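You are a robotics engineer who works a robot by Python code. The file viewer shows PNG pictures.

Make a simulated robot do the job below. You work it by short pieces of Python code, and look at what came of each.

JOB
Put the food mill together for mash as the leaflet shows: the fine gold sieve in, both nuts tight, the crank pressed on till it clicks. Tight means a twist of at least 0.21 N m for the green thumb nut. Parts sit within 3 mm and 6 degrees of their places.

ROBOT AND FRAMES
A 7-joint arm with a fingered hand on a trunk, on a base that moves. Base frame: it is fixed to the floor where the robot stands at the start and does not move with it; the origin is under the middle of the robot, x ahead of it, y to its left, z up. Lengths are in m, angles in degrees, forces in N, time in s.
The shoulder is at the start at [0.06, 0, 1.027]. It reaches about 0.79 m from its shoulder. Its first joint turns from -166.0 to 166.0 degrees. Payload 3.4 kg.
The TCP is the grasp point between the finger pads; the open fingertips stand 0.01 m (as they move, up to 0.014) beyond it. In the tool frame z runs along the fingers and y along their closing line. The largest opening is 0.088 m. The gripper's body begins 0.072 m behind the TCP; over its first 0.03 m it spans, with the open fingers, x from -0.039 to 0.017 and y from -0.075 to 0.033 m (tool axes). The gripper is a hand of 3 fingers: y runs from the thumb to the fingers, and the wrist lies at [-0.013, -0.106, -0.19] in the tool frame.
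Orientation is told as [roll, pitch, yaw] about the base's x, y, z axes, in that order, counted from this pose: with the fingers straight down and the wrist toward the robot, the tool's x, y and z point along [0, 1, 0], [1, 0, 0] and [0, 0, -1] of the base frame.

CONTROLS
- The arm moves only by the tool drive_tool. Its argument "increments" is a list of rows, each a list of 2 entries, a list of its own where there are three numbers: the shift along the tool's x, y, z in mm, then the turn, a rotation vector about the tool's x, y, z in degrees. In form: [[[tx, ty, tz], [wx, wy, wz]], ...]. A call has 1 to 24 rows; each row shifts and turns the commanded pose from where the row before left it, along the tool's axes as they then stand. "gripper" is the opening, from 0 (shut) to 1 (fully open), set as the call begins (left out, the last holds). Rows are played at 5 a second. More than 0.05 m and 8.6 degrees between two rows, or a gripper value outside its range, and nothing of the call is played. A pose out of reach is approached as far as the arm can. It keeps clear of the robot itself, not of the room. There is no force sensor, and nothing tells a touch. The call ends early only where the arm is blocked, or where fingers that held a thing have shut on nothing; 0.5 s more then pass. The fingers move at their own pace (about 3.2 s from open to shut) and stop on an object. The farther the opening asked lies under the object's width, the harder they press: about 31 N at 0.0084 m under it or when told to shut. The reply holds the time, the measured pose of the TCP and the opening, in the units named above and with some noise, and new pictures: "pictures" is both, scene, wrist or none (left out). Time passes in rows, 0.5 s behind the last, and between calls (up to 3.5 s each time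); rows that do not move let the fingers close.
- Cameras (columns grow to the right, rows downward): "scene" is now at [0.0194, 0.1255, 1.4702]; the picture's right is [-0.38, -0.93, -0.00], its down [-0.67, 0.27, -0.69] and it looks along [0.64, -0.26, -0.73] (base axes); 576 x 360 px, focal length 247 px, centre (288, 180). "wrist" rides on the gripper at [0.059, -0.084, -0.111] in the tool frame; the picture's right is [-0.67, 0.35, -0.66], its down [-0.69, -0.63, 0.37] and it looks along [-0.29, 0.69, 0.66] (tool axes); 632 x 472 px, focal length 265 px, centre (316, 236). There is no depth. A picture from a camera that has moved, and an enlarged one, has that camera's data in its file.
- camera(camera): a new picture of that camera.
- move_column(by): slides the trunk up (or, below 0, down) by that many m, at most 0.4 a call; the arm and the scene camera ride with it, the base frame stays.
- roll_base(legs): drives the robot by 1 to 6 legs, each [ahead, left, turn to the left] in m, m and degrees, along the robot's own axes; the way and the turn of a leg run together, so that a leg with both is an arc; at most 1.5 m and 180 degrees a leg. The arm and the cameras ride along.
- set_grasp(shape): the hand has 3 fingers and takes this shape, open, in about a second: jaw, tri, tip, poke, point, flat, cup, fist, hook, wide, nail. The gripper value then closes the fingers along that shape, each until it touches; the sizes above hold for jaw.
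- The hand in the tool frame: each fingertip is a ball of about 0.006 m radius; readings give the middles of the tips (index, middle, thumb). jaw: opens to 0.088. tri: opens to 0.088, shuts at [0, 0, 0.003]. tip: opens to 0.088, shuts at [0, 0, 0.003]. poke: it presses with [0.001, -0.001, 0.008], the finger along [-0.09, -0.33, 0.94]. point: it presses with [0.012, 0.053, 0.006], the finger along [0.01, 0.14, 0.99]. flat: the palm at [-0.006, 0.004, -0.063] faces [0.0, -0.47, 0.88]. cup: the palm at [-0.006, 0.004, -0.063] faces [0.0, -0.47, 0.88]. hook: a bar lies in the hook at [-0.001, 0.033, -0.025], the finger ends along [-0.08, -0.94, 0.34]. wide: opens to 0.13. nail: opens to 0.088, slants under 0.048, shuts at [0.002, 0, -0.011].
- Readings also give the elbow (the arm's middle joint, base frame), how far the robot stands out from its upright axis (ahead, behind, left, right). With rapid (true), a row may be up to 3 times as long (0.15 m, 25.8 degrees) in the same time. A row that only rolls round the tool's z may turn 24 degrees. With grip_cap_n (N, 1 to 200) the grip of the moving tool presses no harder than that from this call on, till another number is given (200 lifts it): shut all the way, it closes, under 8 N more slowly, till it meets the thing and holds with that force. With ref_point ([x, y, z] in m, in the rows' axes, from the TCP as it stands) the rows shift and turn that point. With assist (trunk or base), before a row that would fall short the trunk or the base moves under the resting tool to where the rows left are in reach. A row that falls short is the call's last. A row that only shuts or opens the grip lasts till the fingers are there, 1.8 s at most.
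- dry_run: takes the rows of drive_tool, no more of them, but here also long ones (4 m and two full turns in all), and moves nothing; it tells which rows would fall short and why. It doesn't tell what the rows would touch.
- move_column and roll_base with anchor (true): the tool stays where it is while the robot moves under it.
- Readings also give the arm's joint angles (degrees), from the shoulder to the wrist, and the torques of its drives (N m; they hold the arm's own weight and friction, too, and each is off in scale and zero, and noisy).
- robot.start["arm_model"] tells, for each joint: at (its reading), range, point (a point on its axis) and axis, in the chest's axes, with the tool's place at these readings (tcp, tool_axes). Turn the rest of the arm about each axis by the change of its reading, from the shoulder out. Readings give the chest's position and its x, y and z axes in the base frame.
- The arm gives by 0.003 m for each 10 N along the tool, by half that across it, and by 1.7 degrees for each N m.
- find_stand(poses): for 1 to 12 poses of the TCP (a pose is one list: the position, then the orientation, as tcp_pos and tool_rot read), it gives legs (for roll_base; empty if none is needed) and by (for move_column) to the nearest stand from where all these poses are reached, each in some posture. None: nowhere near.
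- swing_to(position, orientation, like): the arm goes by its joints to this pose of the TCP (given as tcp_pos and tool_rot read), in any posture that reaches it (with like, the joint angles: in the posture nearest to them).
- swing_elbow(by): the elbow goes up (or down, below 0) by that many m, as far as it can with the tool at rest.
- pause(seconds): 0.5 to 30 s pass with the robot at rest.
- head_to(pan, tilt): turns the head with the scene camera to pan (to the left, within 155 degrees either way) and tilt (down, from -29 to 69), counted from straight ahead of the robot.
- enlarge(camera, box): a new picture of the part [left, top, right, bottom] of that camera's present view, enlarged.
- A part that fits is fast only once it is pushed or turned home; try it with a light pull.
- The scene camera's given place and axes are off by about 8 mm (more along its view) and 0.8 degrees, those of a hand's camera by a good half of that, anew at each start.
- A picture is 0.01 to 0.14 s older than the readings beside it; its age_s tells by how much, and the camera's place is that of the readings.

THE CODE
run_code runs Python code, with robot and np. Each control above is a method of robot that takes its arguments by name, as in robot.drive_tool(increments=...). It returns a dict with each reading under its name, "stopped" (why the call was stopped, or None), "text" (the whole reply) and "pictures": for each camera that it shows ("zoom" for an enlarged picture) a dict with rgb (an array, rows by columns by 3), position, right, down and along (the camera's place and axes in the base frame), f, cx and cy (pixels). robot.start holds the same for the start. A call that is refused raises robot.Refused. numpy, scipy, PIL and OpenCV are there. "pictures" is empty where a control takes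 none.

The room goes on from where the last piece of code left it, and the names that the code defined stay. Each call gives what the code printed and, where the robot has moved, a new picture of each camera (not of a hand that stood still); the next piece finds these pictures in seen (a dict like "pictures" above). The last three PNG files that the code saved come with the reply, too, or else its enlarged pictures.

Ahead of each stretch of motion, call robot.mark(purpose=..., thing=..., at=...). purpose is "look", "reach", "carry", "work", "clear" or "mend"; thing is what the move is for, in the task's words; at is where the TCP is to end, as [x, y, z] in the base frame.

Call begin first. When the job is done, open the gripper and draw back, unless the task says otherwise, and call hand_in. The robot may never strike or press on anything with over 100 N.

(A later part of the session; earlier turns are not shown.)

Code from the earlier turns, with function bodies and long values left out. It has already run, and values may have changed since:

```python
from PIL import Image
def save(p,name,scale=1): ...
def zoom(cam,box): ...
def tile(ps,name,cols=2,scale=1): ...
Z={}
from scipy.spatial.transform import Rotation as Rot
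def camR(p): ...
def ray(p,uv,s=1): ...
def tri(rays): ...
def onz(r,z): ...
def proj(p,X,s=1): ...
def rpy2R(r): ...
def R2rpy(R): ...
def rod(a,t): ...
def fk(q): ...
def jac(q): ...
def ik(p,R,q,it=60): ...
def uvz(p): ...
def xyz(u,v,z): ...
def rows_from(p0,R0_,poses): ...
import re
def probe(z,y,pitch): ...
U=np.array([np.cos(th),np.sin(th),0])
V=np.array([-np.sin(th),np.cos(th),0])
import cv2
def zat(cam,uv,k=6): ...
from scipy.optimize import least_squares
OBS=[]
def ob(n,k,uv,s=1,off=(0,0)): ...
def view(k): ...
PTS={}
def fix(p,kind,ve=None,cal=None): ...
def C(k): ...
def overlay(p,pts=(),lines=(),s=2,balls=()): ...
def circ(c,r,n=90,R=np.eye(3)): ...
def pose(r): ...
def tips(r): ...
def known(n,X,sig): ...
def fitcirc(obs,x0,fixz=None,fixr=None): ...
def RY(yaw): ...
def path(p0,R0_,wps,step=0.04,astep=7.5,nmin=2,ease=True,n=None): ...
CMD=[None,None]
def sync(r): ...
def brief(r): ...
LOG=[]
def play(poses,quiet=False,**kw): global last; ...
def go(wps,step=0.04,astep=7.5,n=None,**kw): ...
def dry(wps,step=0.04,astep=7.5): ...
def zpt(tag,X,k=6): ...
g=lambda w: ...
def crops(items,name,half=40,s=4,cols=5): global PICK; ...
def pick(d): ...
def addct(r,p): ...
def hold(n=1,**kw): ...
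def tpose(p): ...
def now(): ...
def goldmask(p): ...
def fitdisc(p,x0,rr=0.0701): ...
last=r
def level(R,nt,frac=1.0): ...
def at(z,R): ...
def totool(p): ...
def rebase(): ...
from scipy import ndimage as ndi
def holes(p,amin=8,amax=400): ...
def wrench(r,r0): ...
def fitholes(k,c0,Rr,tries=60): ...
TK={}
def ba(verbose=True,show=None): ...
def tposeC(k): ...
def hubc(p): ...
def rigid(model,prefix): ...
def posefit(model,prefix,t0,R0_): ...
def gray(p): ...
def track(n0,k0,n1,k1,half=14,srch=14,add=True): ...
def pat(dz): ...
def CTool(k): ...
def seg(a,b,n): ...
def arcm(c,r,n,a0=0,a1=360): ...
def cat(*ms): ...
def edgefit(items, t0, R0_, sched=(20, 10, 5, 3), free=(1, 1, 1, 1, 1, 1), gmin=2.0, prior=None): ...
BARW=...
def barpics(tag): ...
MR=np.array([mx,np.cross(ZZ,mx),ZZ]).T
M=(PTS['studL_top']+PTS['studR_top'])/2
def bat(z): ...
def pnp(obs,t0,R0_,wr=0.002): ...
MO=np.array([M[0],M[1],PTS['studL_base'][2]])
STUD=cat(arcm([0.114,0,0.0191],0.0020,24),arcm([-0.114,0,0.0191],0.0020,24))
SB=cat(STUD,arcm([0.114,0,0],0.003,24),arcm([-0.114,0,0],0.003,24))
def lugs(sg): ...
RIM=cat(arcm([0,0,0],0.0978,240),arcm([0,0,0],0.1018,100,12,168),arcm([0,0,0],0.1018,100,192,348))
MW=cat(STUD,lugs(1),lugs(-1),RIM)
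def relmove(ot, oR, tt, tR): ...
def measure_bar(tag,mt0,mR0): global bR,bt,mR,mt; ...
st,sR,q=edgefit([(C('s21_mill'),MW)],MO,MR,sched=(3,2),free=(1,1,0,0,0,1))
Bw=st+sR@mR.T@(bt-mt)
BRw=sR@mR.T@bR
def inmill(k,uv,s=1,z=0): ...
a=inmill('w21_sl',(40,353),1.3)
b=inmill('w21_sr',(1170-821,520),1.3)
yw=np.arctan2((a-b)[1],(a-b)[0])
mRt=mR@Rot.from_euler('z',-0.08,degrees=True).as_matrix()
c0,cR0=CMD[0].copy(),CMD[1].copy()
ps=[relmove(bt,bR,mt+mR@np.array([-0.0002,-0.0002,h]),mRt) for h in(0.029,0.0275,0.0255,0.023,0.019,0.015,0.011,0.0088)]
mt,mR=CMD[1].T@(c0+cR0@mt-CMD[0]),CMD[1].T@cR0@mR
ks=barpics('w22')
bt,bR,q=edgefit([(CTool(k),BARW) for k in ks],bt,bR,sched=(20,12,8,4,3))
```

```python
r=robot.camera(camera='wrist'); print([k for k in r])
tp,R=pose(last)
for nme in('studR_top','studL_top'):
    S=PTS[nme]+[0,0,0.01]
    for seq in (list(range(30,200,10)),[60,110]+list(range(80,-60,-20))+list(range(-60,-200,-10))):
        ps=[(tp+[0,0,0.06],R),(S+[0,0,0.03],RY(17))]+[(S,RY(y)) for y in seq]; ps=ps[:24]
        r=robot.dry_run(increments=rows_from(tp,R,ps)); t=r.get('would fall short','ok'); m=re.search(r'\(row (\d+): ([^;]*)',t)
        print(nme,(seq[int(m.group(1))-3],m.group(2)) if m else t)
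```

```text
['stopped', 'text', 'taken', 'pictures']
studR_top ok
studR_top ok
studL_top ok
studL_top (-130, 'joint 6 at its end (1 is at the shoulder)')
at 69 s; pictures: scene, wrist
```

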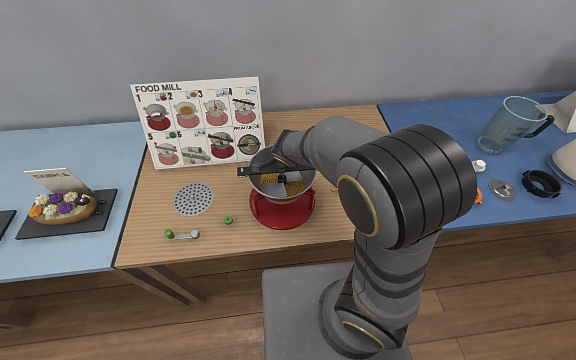

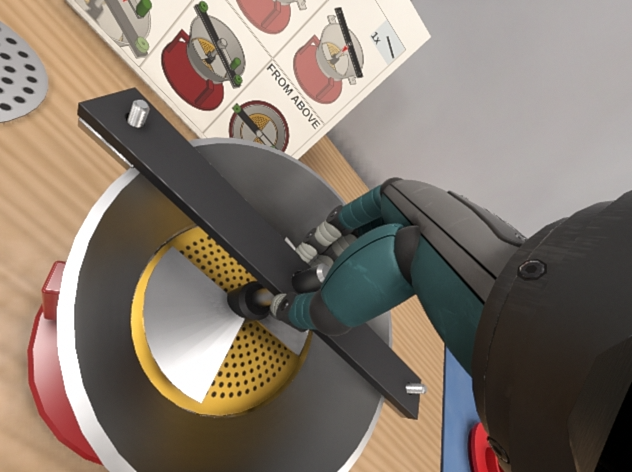

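```python
Rn=RY(45); G=PTS['nut2']+[0,0,-0.003]-Rn@np.array([-0.0015,-0.001,0]); print(PTS['nut2'])
tp,R=pose(last); CMD[0],CMD[1]=tp.copy(),R.copy()
wp=[(xyz(0.655,-0.40,1.05),RY(24)),(xyz(0.605,-0.62,0.99),RY(38)),(G+[0,0,0.04],Rn)]
if dry([(tp+[0,0,0.045],RY(17))]+wp+[(G,Rn)]):
    robot.mark(purpose='clear',thing='black bar',at=(tp+[0,0,0.045]).tolist())
    play([(tp-[0,0,0.0004],R)]*4+[(tp+[0,0,dz],R) for dz in(0.004,0.018,0.045)],gripper=g(0.046))
    robot.mark(purpose='reach',thing='green thumb nut',at=G.tolist())
    r=go(wp); now()
    zpt('s23_mill',M-[0,0,0.02]); zpt('w23_nut',PTS['nut2']); zpt('s23_nut',PTS['nut2'])
    st,sR,q=edgefit([(C('s23_mill'),RIM)],MO,MR,sched=(3,2),free=(1,1,0,0,0,0)); print('scene mill shift',1000*(st-MO),q)
    Image.fromarray(overlay(C('s23_mill'),s=2.5,lines=[st+[0,0,0.008]+BARW[0]@MR.T,st+STUD[0]@MR.T])).save('a.png')
    Image.fromarray(overlay(C('w23_nut'),s=2,lines=[circ(PTS['nut2'],0.014),circ(PTS['nut2'],0.003,30),circ(PTS['nut2']-[0,0,0.016],0.014)])).save('b.png')
```

```text
[ 0.746  -0.518   0.8169]
18 every row is in reach
t 71.6 stopped None tcp [0.7239, -0.092, 1.0287] rot [-0.9, -0.3, 17.2] gap 0.0462 err mm [-0.7  1.  -0.6] deg [-0.  -0.   0.1]
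   q [-50.7, 0.4, -30.7, 126.0, -32.6, 21.1, 44.8] tq [0.67, -4.72, -0.86, -4.75, -0.03, -0.43, 0.05] tips [[0.006, 0.0285, 0.0047], [-0.0091, 0.0286, 0.0035], [0.0006, -0.0299, 0.003]] chest [0.3158, -0.3242, 1.1147]
t 75.7 stopped None tcp [0.7494, -0.5172, 0.8567] rot [-0.4, 0.1, 45.2] gap 0.0462 err mm [ 3.8 -0.9  2.8] deg [-0.35 -0.21  0.2 ]
   q [-74.3, -73.0, -115.7, 97.5, -35.5, 42.7, -70.7] tq [-0.23, 9.59, 5.18, -0.88, 0.33, -0.18, 0.11] tips [[0.006, 0.0285, 0.0047], [-0.0091, 0.0286, 0.0035], [0.0006, -0.0299, 0.003]] chest [0.3145, -0.3262, 1.1154]
cam-derived tcp [ 0.7498 -0.5177  0.8553] uv [ 0.5903 -0.6941] rpy [-0.34  0.2  45.2 ] err [ 4.2 -1.4  1.3] [-0.38 -0.1   0.2 ]
scene mill shift [-1.1497 -0.3197  0.    ] (405, 0.11)
at 76 s; pictures: scene, wrist, a.png, b.png
```

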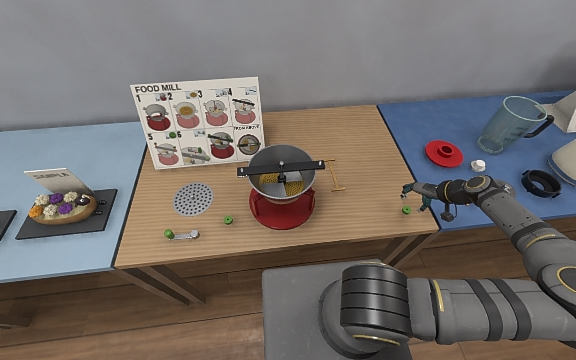

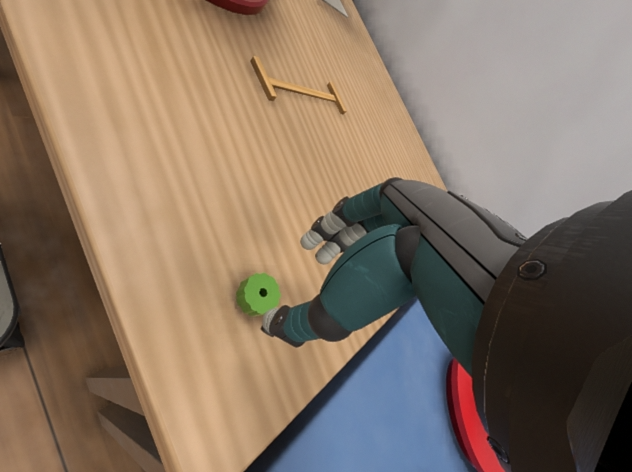

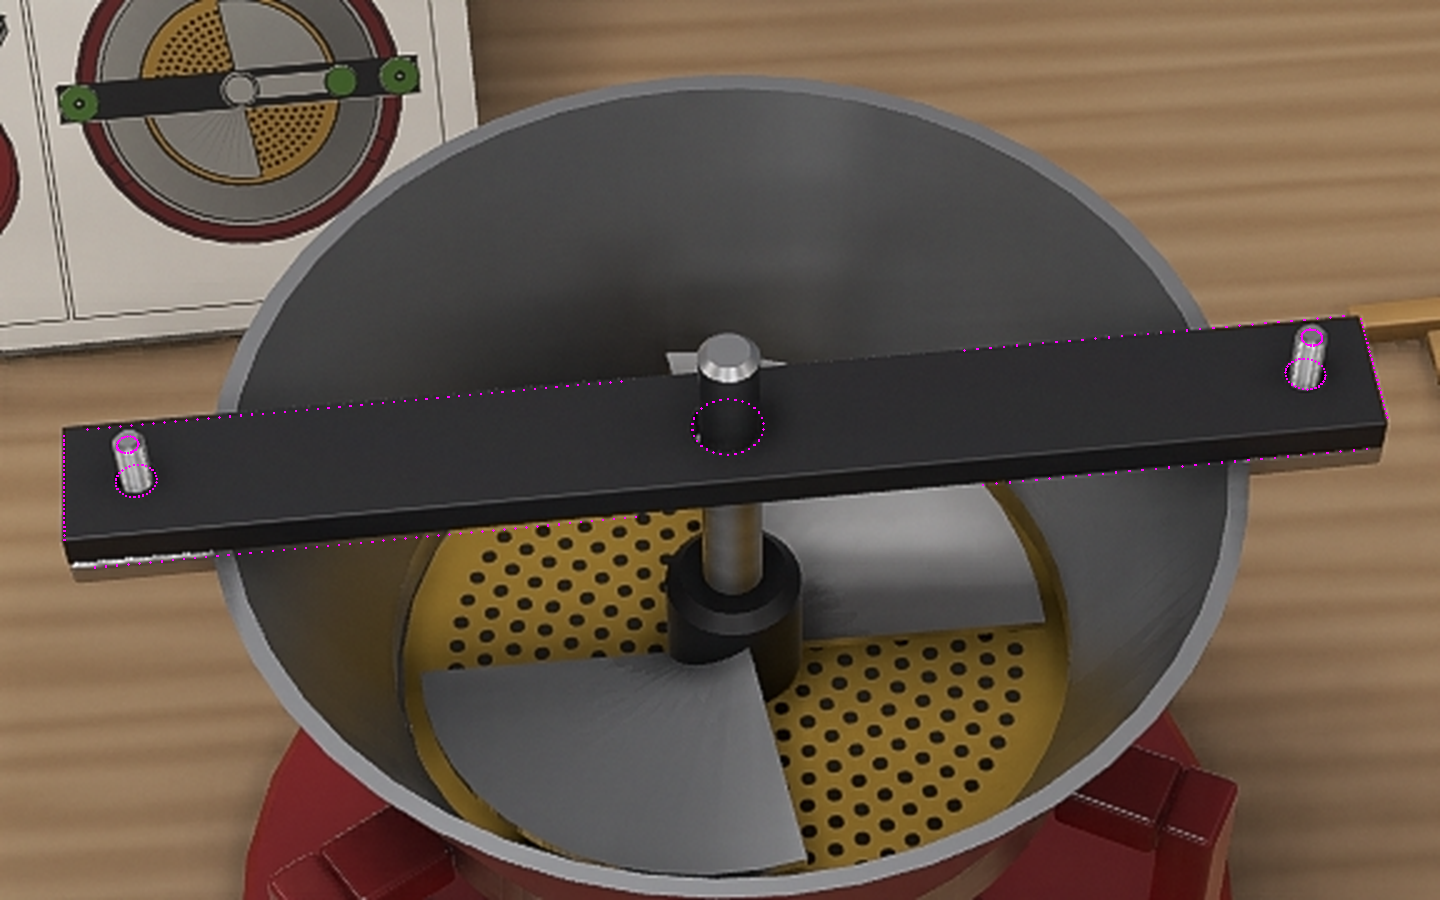

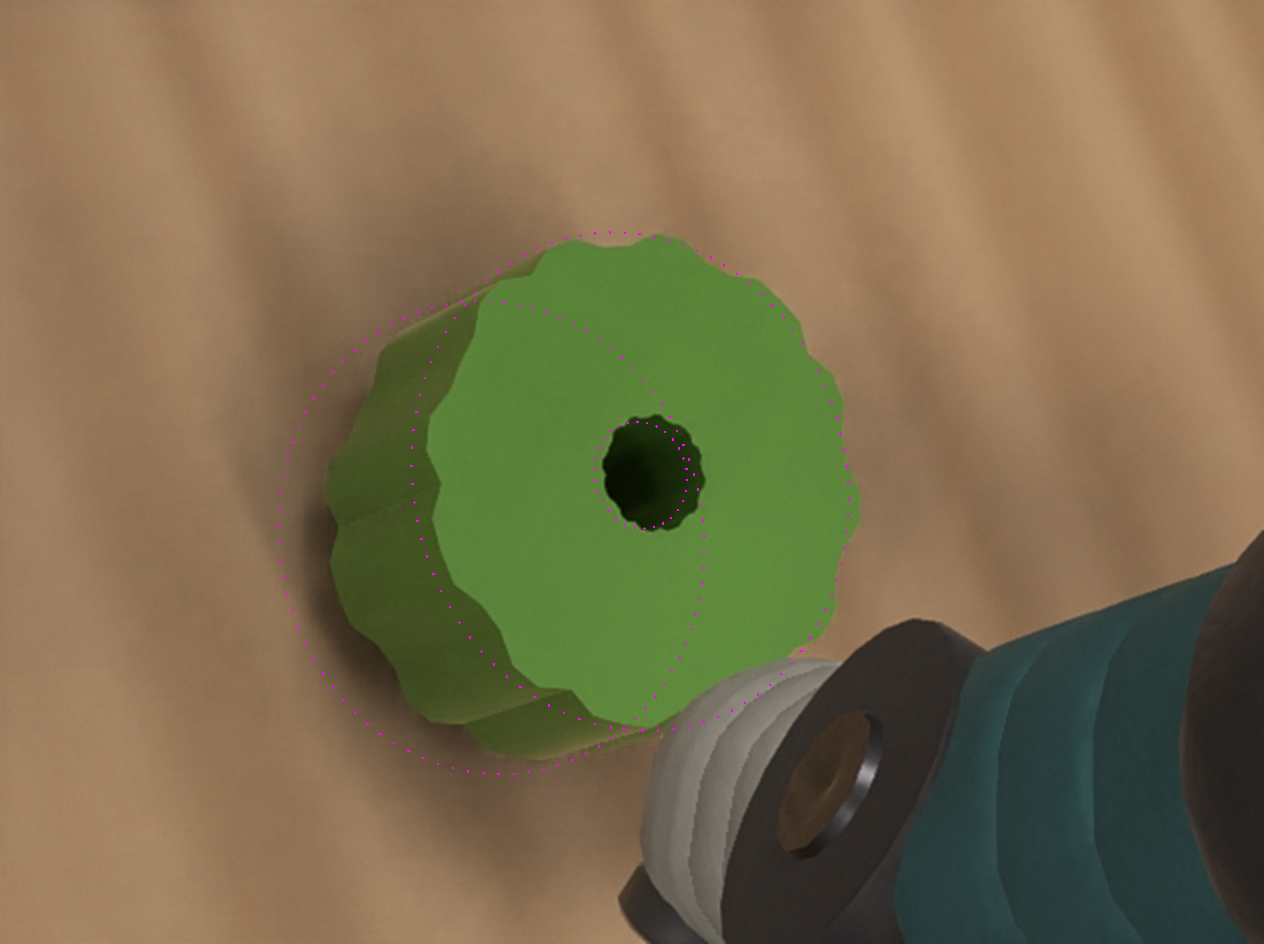

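```python
ob('nut2','w23_nut',(654,473),2)
Z['s23_left']=zat('scene',(205,225))
for n in('studL_top','studR_top'): track(n,'s17_mill',n,'s23_mill',half=5,srch=5,add=False)
for n in('nut1','hub'): track(n,'s17_left',n,'s23_left')
track('nut2','s1_nut2','nut2','s23_nut')
ba(show=['nut','stud'])
p=C('w23_nut'); a=np.asarray(p['rgb']).astype(float); cN=onz(ray(p,(654,473),2),PTS['nut2'][2])
ths=np.radians(np.arange(0,360,1.0)); rr=np.arange(0.011,0.0155,0.00002); topc=a[200,380]; prof=[]
for t_ in ths:
    uv=proj(p,cN+rr[:,None]*np.array([np.cos(t_),np.sin(t_),0]))-0.5
    v=np.stack([ndi.map_coordinates(a[...,c],[uv[:,1],uv[:,0]],order=1) for c in range(3)],-1)
    prof.append(rr[np.argmax(np.linalg.norm(v-topc,axis=1)>22)])
prof=np.array(prof); ok=(prof>0.012)&(prof<0.0145)
A_=np.c_[np.ones(360),np.cos(ths),np.sin(ths),np.cos(12*ths),np.sin(12*ths),np.cos(24*ths),np.sin(24*ths)]
co=least_squares(lambda c:(A_@c-prof)[ok],np.r_[0.013,np.zeros(6)],loss='cauchy',f_scale=1e-4,x_scale=1e-3).x; print(co*1000)
ph=np.arctan2(co[4],co[3])/12; amp=np.hypot(co[3],co[4]); a2=co[5]*np.cos(24*ph)+co[6]*np.sin(24*ph); print(amp,a2)
def nutring(sc,z,n):
    t_=np.linspace(0,2*np.pi,n,endpoint=False); f=lambda t_:(sc*(co[0]+amp*np.cos(12*t_)+a2*np.cos(24*t_)))[:,None]*np.c_[np.cos(t_),np.sin(t_),0*t_]
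    T_=f(t_+1e-4)-f(t_); return f(t_)+[0,0,z],T_/np.linalg.norm(T_,axis=1)[:,None]
NUT=cat(nutring(1,0,180),nutring(0.24,0,48)); NR=Rot.from_euler('z',ph).as_matrix()
tile([overlay(p,s=2,lines=[cN+NUT[0]@NR.T,cN+nutring(1,-0.012,180)[0]@NR.T])[200:800,250:950],cv2.resize(np.asarray(Z['w18_full']['rgb']).astype(np.uint8)[0:40,320:367],(700,600),interpolation=cv2.INTER_CUBIC)],'a.png')
```

```text
studL_top s23_mill [ 0.3 -0. ] 0.47
studR_top s23_mill [3.6 1. ] 0.51
nut1 s23_left [-0.   0.2] 0.99
hub s23_left [ 1.7 -1.1] 0.95
nut2 s23_nut [-0.2  0.5] 0.97
nut1        [0.6106 0.0644 0.817 ] uv [ 0.6064 -0.0958] sd [0.7 0.6 0.8]
nut2        [ 0.746 -0.518  0.817] uv [ 0.5866 -0.6934] sd [0.6 0.6 0.8]
studL_base  [0.6904 0.0142 0.9761] uv [ 0.6705 -0.165 ] sd [0.5 0.5 0.7]
studL_top   [0.6904 0.0142 0.9951] uv [ 0.6705 -0.165 ] sd [0.5 0.5 0.6]
studR_base  [ 0.7544 -0.2047  0.9761] uv [ 0.6757 -0.393 ] sd [0.4 0.4 0.7]
studR_top   [ 0.7545 -0.2047  0.9952] uv [ 0.6758 -0.393 ] sd [0.4 0.4 0.6]
cal [ 4.3 13.3 -8.2] [ 0.79  0.14 -0.52] sd [1.  0.9 1. ] [0.06 0.06 0.06]
cal [ 5.1  3.2 -6.5] [-0.36 -0.32 -0.27] sd [0.4 0.4 0.6] [0.08 0.08 0.07]
cost 53.8 rms mm 0.25 worst [('studL_top', 'w_mill', 0.9), ('studR_base', 's_mill', 0.8), ('studR_base', 's1_mill', 0.7), ('hub', 's23_left', 0.6)]
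ve {'w11': ([-0.7, 0.7, 0.3], [0.0, -0.02, -0.02]), 'w12': ([-0.2, -1.1, 0.6], [-0.04, -0.08, 0.09]), 'w13': ([-0.2, 0.7, -0.4], [0.27, 0.05, -0.13]), 'w14': ([-0.9, -0.6, -0.3], [-0.04, -0.07, 0.02]), 'w2': ([0.2, 0.2, -0.9], [-0.02, 0.01, -0.01])}
[13.4866 -0.0356  0.0149 -0.4735 -0.0239  0.0035  0.0002]
0.0004741231526264053 3.4945108152587805e-06
at 76 s; pictures: a.png
```

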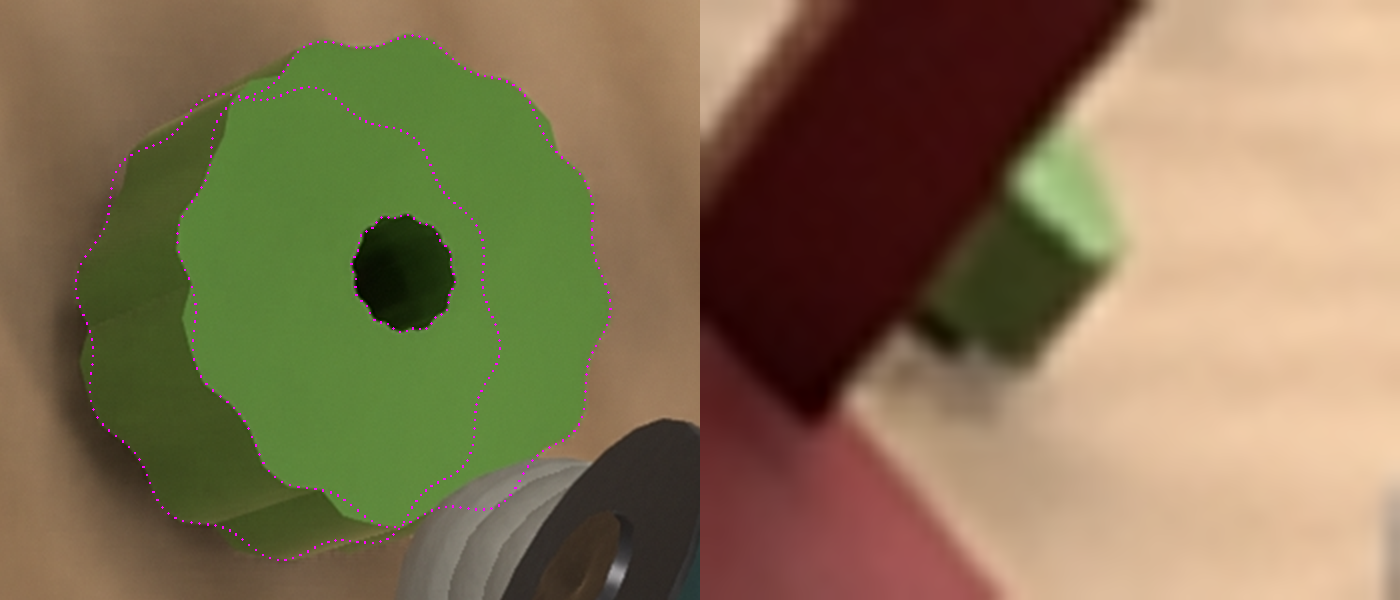

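```python
OBS[:]=[o for o in OBS if not(o[0]=='hub' and o[1]=='s23_left')]
t23,R23=tposeC('w23_nut'); CMD[0],CMD[1]=t23.copy(),R23.copy()
G=PTS['nut2']+[0,0,-0.0026]-Rn@np.array([-0.0013,-0.0015,0])
play([(G+[0,0,dz],Rn) for dz in(0.029,0.015,0.005,0)])
def nutfit(k,t0,R0_,spin=True,free=(1,1,1,1,1,1),sched=(30,15,8,4,3)):
    p=CTool(k); best=None
    # start from the dark hole
    a=np.asarray(p['rgb']).astype(float); gm=(a[...,1]>1.18*a[...,0])&(a[...,1]>1.45*a[...,2]); 
    top=gm&(a[...,1]>0.8*np.percentile(a[...,1][gm],80)); top=ndi.binary_opening(top,iterations=2); hole=ndi.binary_fill_holes(top)&~top
    t0=np.array(t0,float)
    if hole.sum()>400:
        lab,n=ndi.label(hole); i=np.argmax(ndi.sum(hole,lab,range(1,n+1)))+1; y,x=ndi.center_of_mass(lab==i); t0=onz(ray(p,(x+.5,y+.5)),t0[2]); sched=(10,6,4,3)
    for sp in (np.arange(-15,15,5) if spin else [0]):
        t,R,q=edgefit([(p,NUT)],t0,R0_@Rot.from_euler('z',sp,degrees=True).as_matrix(),sched=sched,free=free)
        sc=q[1]/q[0]**2
        if best is None or sc<best[0]: best=(sc,t,R,q)
    return best[1:]
FL=np.diag([1.,-1,-1])
def nutdesc(t,R): 
    e=Rot.from_matrix(FL@R).as_euler('XYZ',degrees=True); return f'nut in tool {np.round(t*1000,2)} tilt {np.round(e[:2],1)} spin {e[2]%30:.1f}'
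def nutlook(tag,t0,R0_=FL,**kw):
    Z[tag]=zat('wrist',(298,280),5); t,R,q=nutfit(tag,t0,R0_,**kw); print(nutdesc(t,R),q); return t,R,overlay(CTool(tag),s=1,lines=[t+NUT[0]@R.T])
nt_,nR,im1=nutlook('w24_n',[-0.0013,-0.0015,-0.0026])
if np.linalg.norm(nt_-[-0.0013,-0.0015,-0.0026])<0.004:
    p=CMD[0]+CMD[1]@(nt_-[-0.0013,-0.0015,-0.0026])*0.7
    play([(p,Rn)]*6,gripper=0,grip_cap_n=10)
    nt_,nR,im2=nutlook('w25_n',nt_)
    robot.mark(purpose='carry',thing='green thumb nut',at=(PTS['studR_top']+[0,0,0.012]).tolist())
    play([(p+[0,0,dz],Rn) for dz in(0.003,0.011,0.025)])
    nt_,nR,im3=nutlook('w26_n',nt_)
    tile([im1,im2,im3],'a.png',3)
else: tile([im1],'a.png',1)
```

```text
t 76.9 stopped None tcp [0.7444, -0.5162, 0.816] rot [0.1, -0.3, 44.7] gap 0.0462 err mm [-1.8 -0.2  1.6] deg [ 0.28 -0.14 -0.3 ]
   q [-76.5, -75.9, -121.4, 96.0, -33.6, 38.5, -75.1] tq [0.07, 9.41, 4.58, -0.81, 0.22, -0.16, 0.08] tips [[0.006, 0.0285, 0.0047], [-0.0091, 0.0286, 0.0035], [0.0006, -0.0299, 0.003]] chest [0.3146, -0.3263, 1.1157]
nut in tool [-2.52 -1.09 -1.98] tilt [ 0.1 -0.1] spin 0.4 (187, 0.26)
t 78.7 stopped None tcp [0.7449, -0.5163, 0.8155] rot [0.1, -0.3, 44.7] gap 0.0204 err mm [-2.1  0.1  1.6] deg [ 0.28 -0.14 -0.3 ]
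   q [-76.6, -76.0, -121.4, 95.9, -33.6, 38.5, -75.1] tq [0.24, 9.71, 4.52, -0.74, 0.19, -0.13, 0.06] tips [[0.0049, 0.0145, 0.0024], [-0.0092, 0.0163, 0.0022], [-0.0001, -0.0178, 0.0026]] chest [0.3144, -0.3262, 1.1157]
nut in tool [-2.83 -1.16 -2.68] tilt [-0.1 -0.1] spin 29.5 (157, 0.29)
t 79.7 stopped None tcp [0.7441, -0.5187, 0.8397] rot [0.1, -0.3, 44.7] gap 0.0192 err mm [-2.9 -2.3  0.8] deg [ 0.28 -0.14 -0.3 ]
   q [-74.9, -73.1, -119.1, 97.5, -32.6, 40.4, -73.9] tq [0.28, 9.37, 5.07, -1.37, 0.38, -0.01, 0.02] tips [[0.005, 0.0149, 0.0031], [-0.0085, 0.0163, 0.0039], [-0.0001, -0.0178, 0.0026]] chest [0.3145, -0.3262, 1.1156]
nut in tool [-3.16 -1.27 -1.97] tilt [ 1.  -0.8] spin 28.8 (159, 0.28)
at 80 s; pictures: scene, wrist, a.png
```

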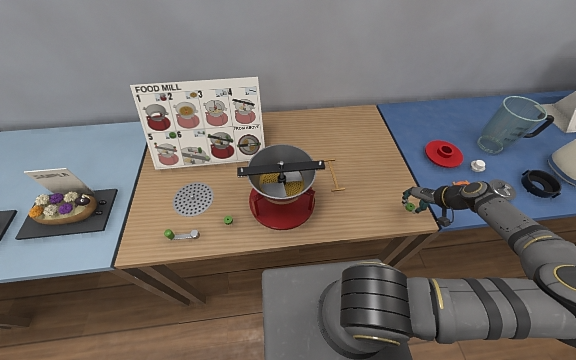

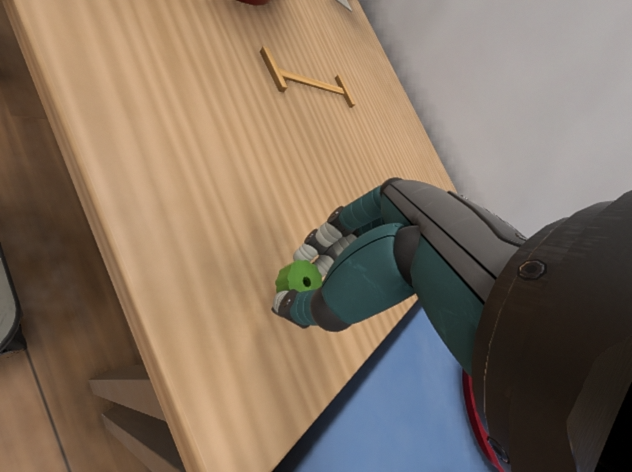

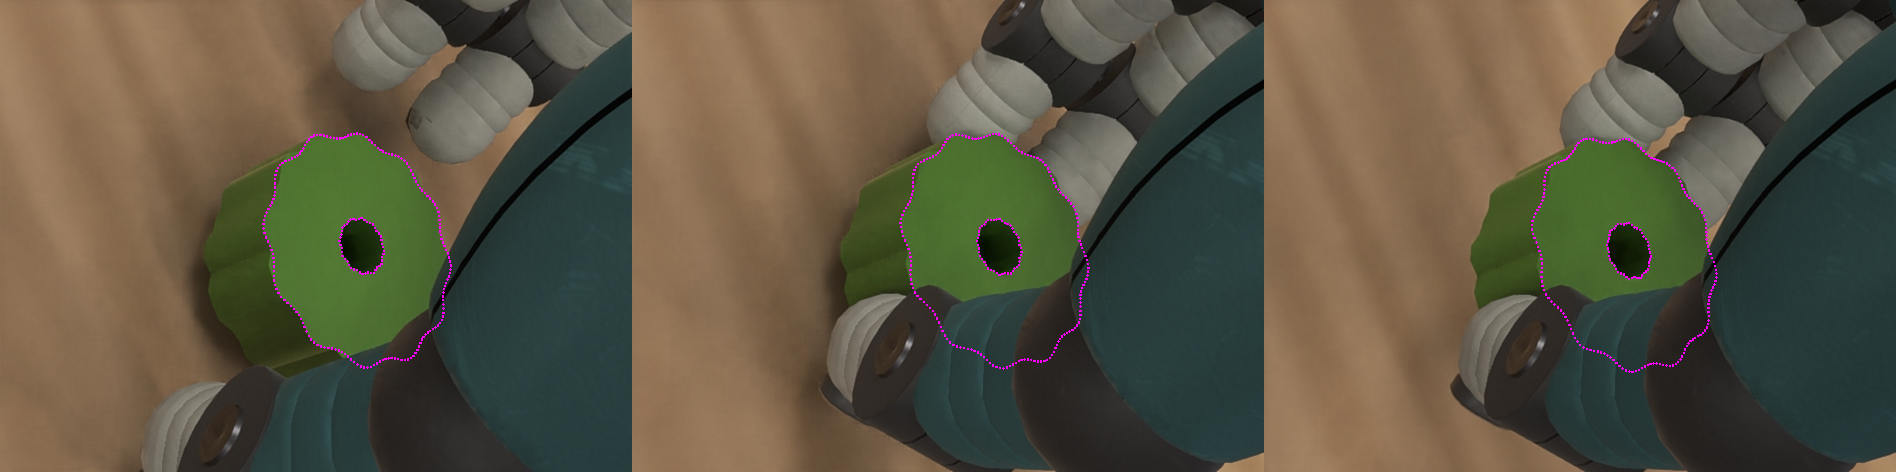

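```python
tp,R=pose(last)
S=PTS['studR_top']+[0,0,0.014]
def dryseq(ps,lab):
    r=robot.dry_run(increments=rows_from(CMD[0],CMD[1],ps[:24])); t=r.get('would fall short','ok'); m=re.search(r'\(row (\d+): ([^;]*)',t)
    print(lab,(int(m.group(1)),np.round(R2rpy(ps[int(m.group(1))-1][1])[2]),m.group(2)) if m else t); return m is None
for y0 in(170,150,130,110,90):
    ps=path(CMD[0],CMD[1],[(xyz(0.61,-0.62,1.0),RY(45+(y0-45)*0.35)),(S+[0,0,0.035]-0.04*V,RY(y0-10)),(S+[0,0,0.015],RY(y0))],n=9)+[(S,RY(y)) for y in np.linspace(y0,-130,15)]
    dryseq(ps,y0)
```

```text
170 ok
150 ok
130 ok
110 ok
90 ok
at 80 s; pictures: scene, wrist
```

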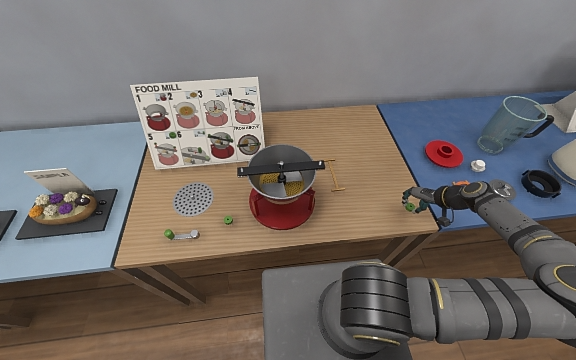

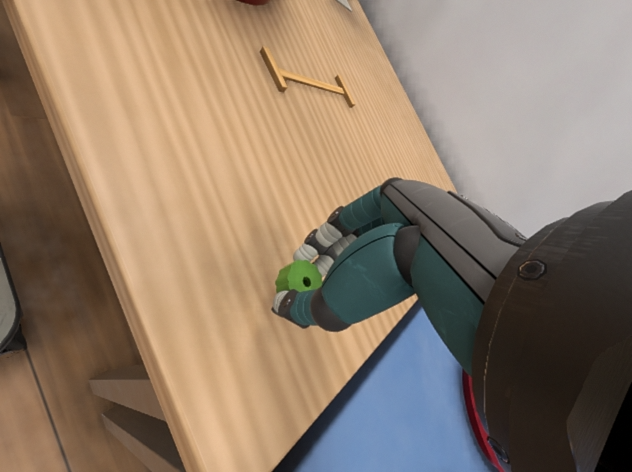

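```python
CMD[0],CMD[1]=tp.copy(),R.copy()
Y0=130; R1=RY(Y0); SR=PTS['studR_top'].copy()
wp=[(xyz(0.605,-0.64,0.99),RY(75)),(SR+[0,0,0.048]-0.045*V-0.012*U,RY(Y0-8)),(SR+[0,0,0.031]-R1@nt_,R1)]
r=go(wp,step=0.035,astep=7); print(uvz(r['elbow']))
nt_,nR,im1=nutlook('w27_n',nt_)
zpt('s27_st',SR+[0,0,0.012]); zpt('w27_st',SR+[0,0,0.006],5); zpt('s27_mill',M-[0,0,0.02])
tp,R=tpose(Z['w27_n']); PTS['k_nut']=tp+R@nt_
tile([im1,overlay(C('w27_st'),s=1,pts=[SR])],'a.png',2,1.3)
Image.fromarray(overlay(C('s27_st'),s=6,pts=[SR,PTS['k_nut']])[700:1500,1250:2250]).save('b.png')
```

```text
t 83.4 stopped None tcp [0.7521, -0.1985, 1.0237] rot [0.3, -0.2, 130.2] gap 0.0186 err mm [ 0.9  7.3 -0.5] deg [-0.04  0.36  0.2 ]
   q [-121.8, -65.9, -96.1, 85.1, -28.2, 87.6, -92.3] tq [0.54, 8.88, 5.04, -1.56, 0.45, -0.05, 0.09] tips [[0.0058, 0.0142, 0.0024], [-0.0086, 0.0155, 0.0025], [-0.0001, -0.0178, 0.0026]] chest [0.3164, -0.325, 1.1157]
[ 0.4373 -0.582   1.2166]
nut in tool [-3.17 -1.59 -1.94] tilt [ 0.1 -0.2] spin 29.3 (161, 0.27)
at 83 s; pictures: scene, wrist, a.png, b.png
```

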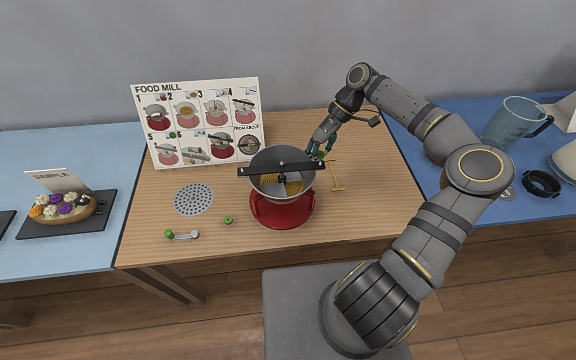

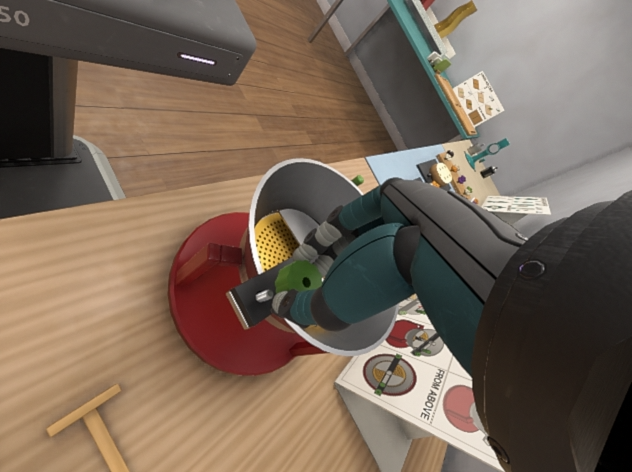

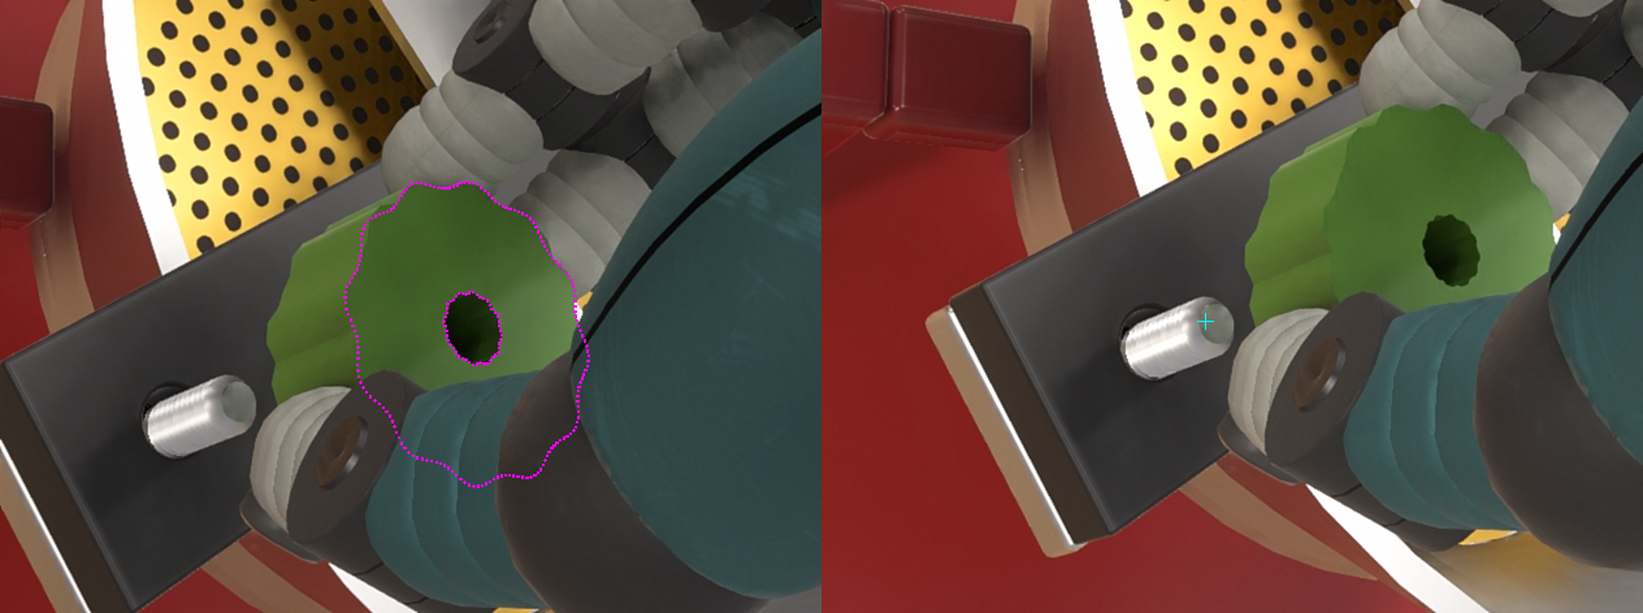

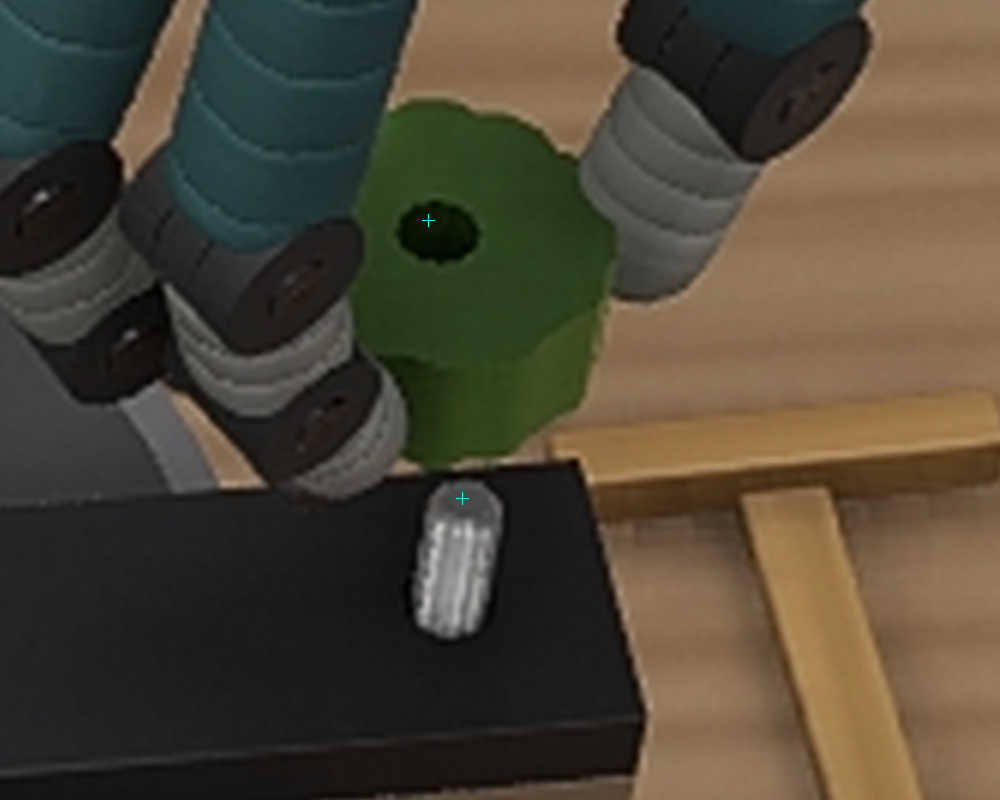

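```python
# FK of the joint readings against the TCP readings, and the errors per call
for c,cR,r in LOG[4:]:
    q=np.radians(r['joint angles']); p,Rf,_,_=fk(q); A=np.array(r['chest axes']).T; pf=np.array(r['chest position'])+A@p
    print(r['time'],'fk-read',np.round(1000*(pf-r['tcp_pos']),1),'read-cmd',np.round(1000*(np.array(r['tcp_pos'])-c),1),'chest',np.round(1000*(np.array(r['chest position'])-[0.316,-0.324,1.115]),1),r['robot x, y, heading'],np.round(np.degrees(np.arctan2(A[1,0],A[0,0])),2),r['trunk travel left (down, up)'])
ob('studR_top','w27_st',(1215-821,323),1.3); ob('k_nut','w27_st',(1451-821,250),1.3)
ob('studR_top','s27_st',(465+1250,503+700),6); ob('k_nut','s27_st',(439+1250,231+700),6)
```

```text
22.3 fk-read [ 0.8  1.2 -0. ] read-cmd [-1.4  3.1 -1.4] chest [-0.9  0.6  0. ] [0.3178, -0.327, 14.9] 14.99 [-0.589, 0.001]
24.6 fk-read [ 0.7 -0.2 -1.5] read-cmd [0.3 0.3 3.1] chest [-0.5  0.8 -0.2] [0.3178, -0.327, 14.9] 14.99 [-0.589, 0.001]
25.9 fk-read [ 0.2  0.8 -1.3] read-cmd [ 1.5 -1.9  2.2] chest [-0.4  0.3 -0.2] [0.3178, -0.327, 14.9] 14.99 [-0.589, 0.001]
30.0 fk-read [ 1.4  0.7 -0.8] read-cmd [-1.8 -1.5  1.6] chest [0.1 0.7 0.6] [0.3178, -0.327, 14.9] 14.99 [-0.589, 0.001]
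33.8 fk-read [ 0.7 -0.1  0.7] read-cmd [-1.6  0.8 -3.3] chest [ 0.2 -1.5  0.8] [0.3178, -0.327, 14.9] 14.99 [-0.589, 0.001]
35.0 fk-read [-0.4 -0.3 -0.2] read-cmd [ 0.1 -0.8  0.7] chest [ 0.2 -1.5  0.8] [0.3178, -0.327, 14.9] 14.99 [-0.589, 0.001]
36.8 fk-read [-0.2  0.4 -0.1] read-cmd [ 0.1 -0.5  0.5] chest [ 0.3 -1.5  0.8] [0.3178, -0.327, 14.9] 14.99 [-0.589, 0.001]
38.1 fk-read [ 0.6 -1.2 -1.2] read-cmd [-0.6  1.1  4.5] chest [ 0.3 -1.5  1. ] [0.3178, -0.327, 14.9] 14.99 [-0.589, 0.001]
43.5 fk-read [ 1.4  0.1 -0.5] read-cmd [1.2 0.1 3. ] chest [0.6 0.2 0.5] [0.3178, -0.327, 14.9] 14.99 [-0.589, 0.001]
44.6 fk-read [ 1.3 -0.2 -0.1] read-cmd [-0.2  0.8 -1.3] chest [0.6 0.1 0.3] [0.3178, -0.327, 14.9] 14.99 [-0.589, 0.001]
46.4 fk-read [ 1.4 -0.1  0.5] read-cmd [-1.  1. -2.] chest [0.6 0.2 0.3] [0.3178, -0.327, 14.9] 14.99 [-0.589, 0.001]
49.5 fk-read [ 1.6 -0.4  0.2] read-cmd [-0.5  0.5  1.4] chest [0.4 0.1 0.3] [0.3178, -0.327, 14.9] 14.99 [-0.589, 0.001]
54.6 fk-read [ 0.4  0.5 -0.7] read-cmd [-1.9 -0.9  0. ] chest [ 0.3 -0.4  0.2] [0.3178, -0.327, 14.9] 14.99 [-0.589, 0.001]
56.6 fk-read [ 0.9 -0.3 -1.3] read-cmd [ 1.1  1.7 -0.7] chest [ 0.3 -0.3  0.5] [0.3178, -0.327, 14.9] 14.99 [-0.589, 0.001]
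58.1 fk-read [-0.5 -0.4 -1.2] read-cmd [ 2.5  0.9 -0.2] chest [ 0.3 -0.4  0.5] [0.3178, -0.327, 14.9] 14.99 [-0.589, 0.001]
59.5 fk-read [-0.7  0.6 -0.2] read-cmd [ 2.6  1.1 -0.9] chest [ 0.3 -0.4  0.5] [0.3178, -0.327, 14.9] 14.99 [-0.589, 0.001]
64.4 fk-read [ 0.2  0.6 -1.5] read-cmd [-0.8  0.2  2.1] chest [-0.1 -0.3 -0.3] [0.3178, -0.327, 14.9] 14.99 [-0.589, 0.001]
66.7 fk-read [ 1.1 -0.2 -0.9] read-cmd [-1.  -0.1  1.8] chest [-0.1 -0.2 -0.3] [0.3178, -0.327, 14.9] 14.99 [-0.589, 0.001]
68.5 fk-read [-0.3  0.9 -1.7] read-cmd [-0.3 -0.   2.4] chest [-0.2 -0.3 -0.3] [0.3178, -0.327, 14.9] 14.99 [-0.589, 0.001]
71.6 fk-read [0.3 0.  0. ] read-cmd [-0.7  1.  -0.6] chest [-0.2 -0.2 -0.3] [0.3178, -0.327, 14.9] 14.99 [-0.589, 0.001]
75.7 fk-read [-1.1 -0.8 -0.8] read-cmd [ 3.8 -0.9  2.8] chest [-1.5 -2.2  0.4] [0.3178, -0.327, 14.9] 14.99 [-0.589, 0.001]
76.9 fk-read [-1.  -0.4 -1. ] read-cmd [-1.8 -0.2  1.6] chest [-1.4 -2.3  0.7] [0.3178, -0.327, 14.9] 14.99 [-0.589, 0.001]
78.7 fk-read [-1.1  0.2 -0.7] read-cmd [-2.1  0.1  1.6] chest [-1.6 -2.2  0.7] [0.3178, -0.327, 14.9] 14.99 [-0.589, 0.001]
79.7 fk-read [-1.9  0.1 -0.9] read-cmd [-2.9 -2.3  0.8] chest [-1.5 -2.2  0.6] [0.3178, -0.327, 14.9] 14.99 [-0.589, 0.001]
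83.4 fk-read [ 0.4 -2.   0.6] read-cmd [ 0.9  7.3 -0.5] chest [ 0.4 -1.   0.7] [0.3178, -0.327, 14.9] 14.99 [-0.589, 0.001]
at 83 s; pictures: none, as the robot has not moved
```

```python
zpt('s27_left',(PTS['hub']+PTS['nut1'])/2+0.03*V); track('nut1','s17_left','nut1','s27_left')
TK['k_nut']=('w27_st',nt_.copy())
ba(show=['k_nut','stud']); del TK['k_nut']
SR=PTS['studR_top'].copy(); d=SR-PTS['k_nut']; print(d*1000)
NH=0.0168
p=CMD[0]+d+[0,0,NH]; R=CMD[1]
play([(p+[0,0,0.011]-0.5*d*[1,1,0],R),(p+[0,0,0.007],R),(p+[0,0,0.004],R),(p+[0,0,0.0025],R)])
def darkblob(p,uv,half=14):
    gq=gray(p); u,v=int(uv[0]),int(uv[1]); a=gq[v-half:v+half+1,u-half:u+half+1]; lo=a.min(); hi=np.median(a); m=a<(lo+hi)/2
    lab,n=ndi.label(m); i=lab[np.unravel_index(ndi.gaussian_filter(a,1.5).argmin(),a.shape)]; y,x=ndi.center_of_mass(ndi.binary_fill_holes(lab==i)); return np.array([u-half+x+.5,v-half+y+.5])
nt_,nR,im1=nutlook('w28_n',nt_)
zpt('s28_st',SR+[0,0,0.012]); zpt('w28_st',SR+[0,0,0.0],4)
PTS['l_nut']=SR+[0,0,NH+0.0025]
Image.fromarray(overlay(C('s28_st'),s=6,pts=[SR,PTS['l_nut']])[700:1500,1250:2250]).save('b.png')
tile([overlay(C('w28_st'),s=2,pts=[SR],lines=[MO+[0,0,0.008]+BARW[0]@MR.T])],'a.png',1)
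```

```text
nut1 s27_left [0.1 0.3] 0.99
k_nut       [ 0.7557 -0.1991  1.0255] uv [ 0.6784 -0.3879] sd [0.4 0.5 0.7]
studL_base  [0.6904 0.0143 0.9761] uv [ 0.6706 -0.1649] sd [0.5 0.5 0.6]
studL_top   [0.6904 0.0143 0.9952] uv [ 0.6706 -0.1648] sd [0.4 0.4 0.6]
studR_base  [ 0.7544 -0.2046  0.9761] uv [ 0.6757 -0.3929] sd [0.4 0.4 0.6]
studR_top   [ 0.7544 -0.2046  0.9952] uv [ 0.6758 -0.3929] sd [0.4 0.3 0.6]
cal [ 4.1 13.3 -8.1] [ 0.8   0.15 -0.52] sd [1.  0.9 1. ] [0.06 0.06 0.06]
cal [ 5.   3.2 -6.6] [-0.36 -0.32 -0.26] sd [0.4 0.4 0.6] [0.08 0.08 0.07]
cost 52.3 rms mm 0.24 worst [('studL_top', 'w_mill', 0.9), ('studR_base', 's_mill', 0.8), ('studR_base', 's1_mill', 0.7), ('pad_c', 's1_pad', 0.6)]
ve {'w12': ([-0.2, -1.1, 0.6], [-0.04, -0.08, 0.09]), 'w13': ([-0.2, 0.7, -0.4], [0.27, 0.05, -0.13]), 'w14': ([-0.9, -0.5, -0.3], [-0.04, -0.07, 0.02]), 'w2': ([0.2, 0.2, -0.9], [-0.02, 0.01, -0.01])}
[ -1.2326  -5.5519 -30.2206]
t 84.9 stopped None tcp [0.7496, -0.2068, 1.0122] rot [0.3, -0.2, 130.2] gap 0.0184 err mm [-0.4  4.5 -1.1] deg [-0.04  0.36  0.2 ]
   q [-120.6, -65.8, -97.8, 86.7, -27.9, 86.1, -93.9] tq [0.44, 9.51, 5.17, -1.52, 0.49, 0.09, 0.09] tips [[0.0058, 0.0142, 0.0024], [-0.0086, 0.0155, 0.0025], [-0.0001, -0.0178, 0.0026]] chest [0.3164, -0.325, 1.1155]
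nut in tool [-3.04 -1.72 -2.1 ] tilt [0.2 0.1] spin 29.2 (160, 0.29)
at 85 s; pictures: scene, wrist, b.png, a.png
```

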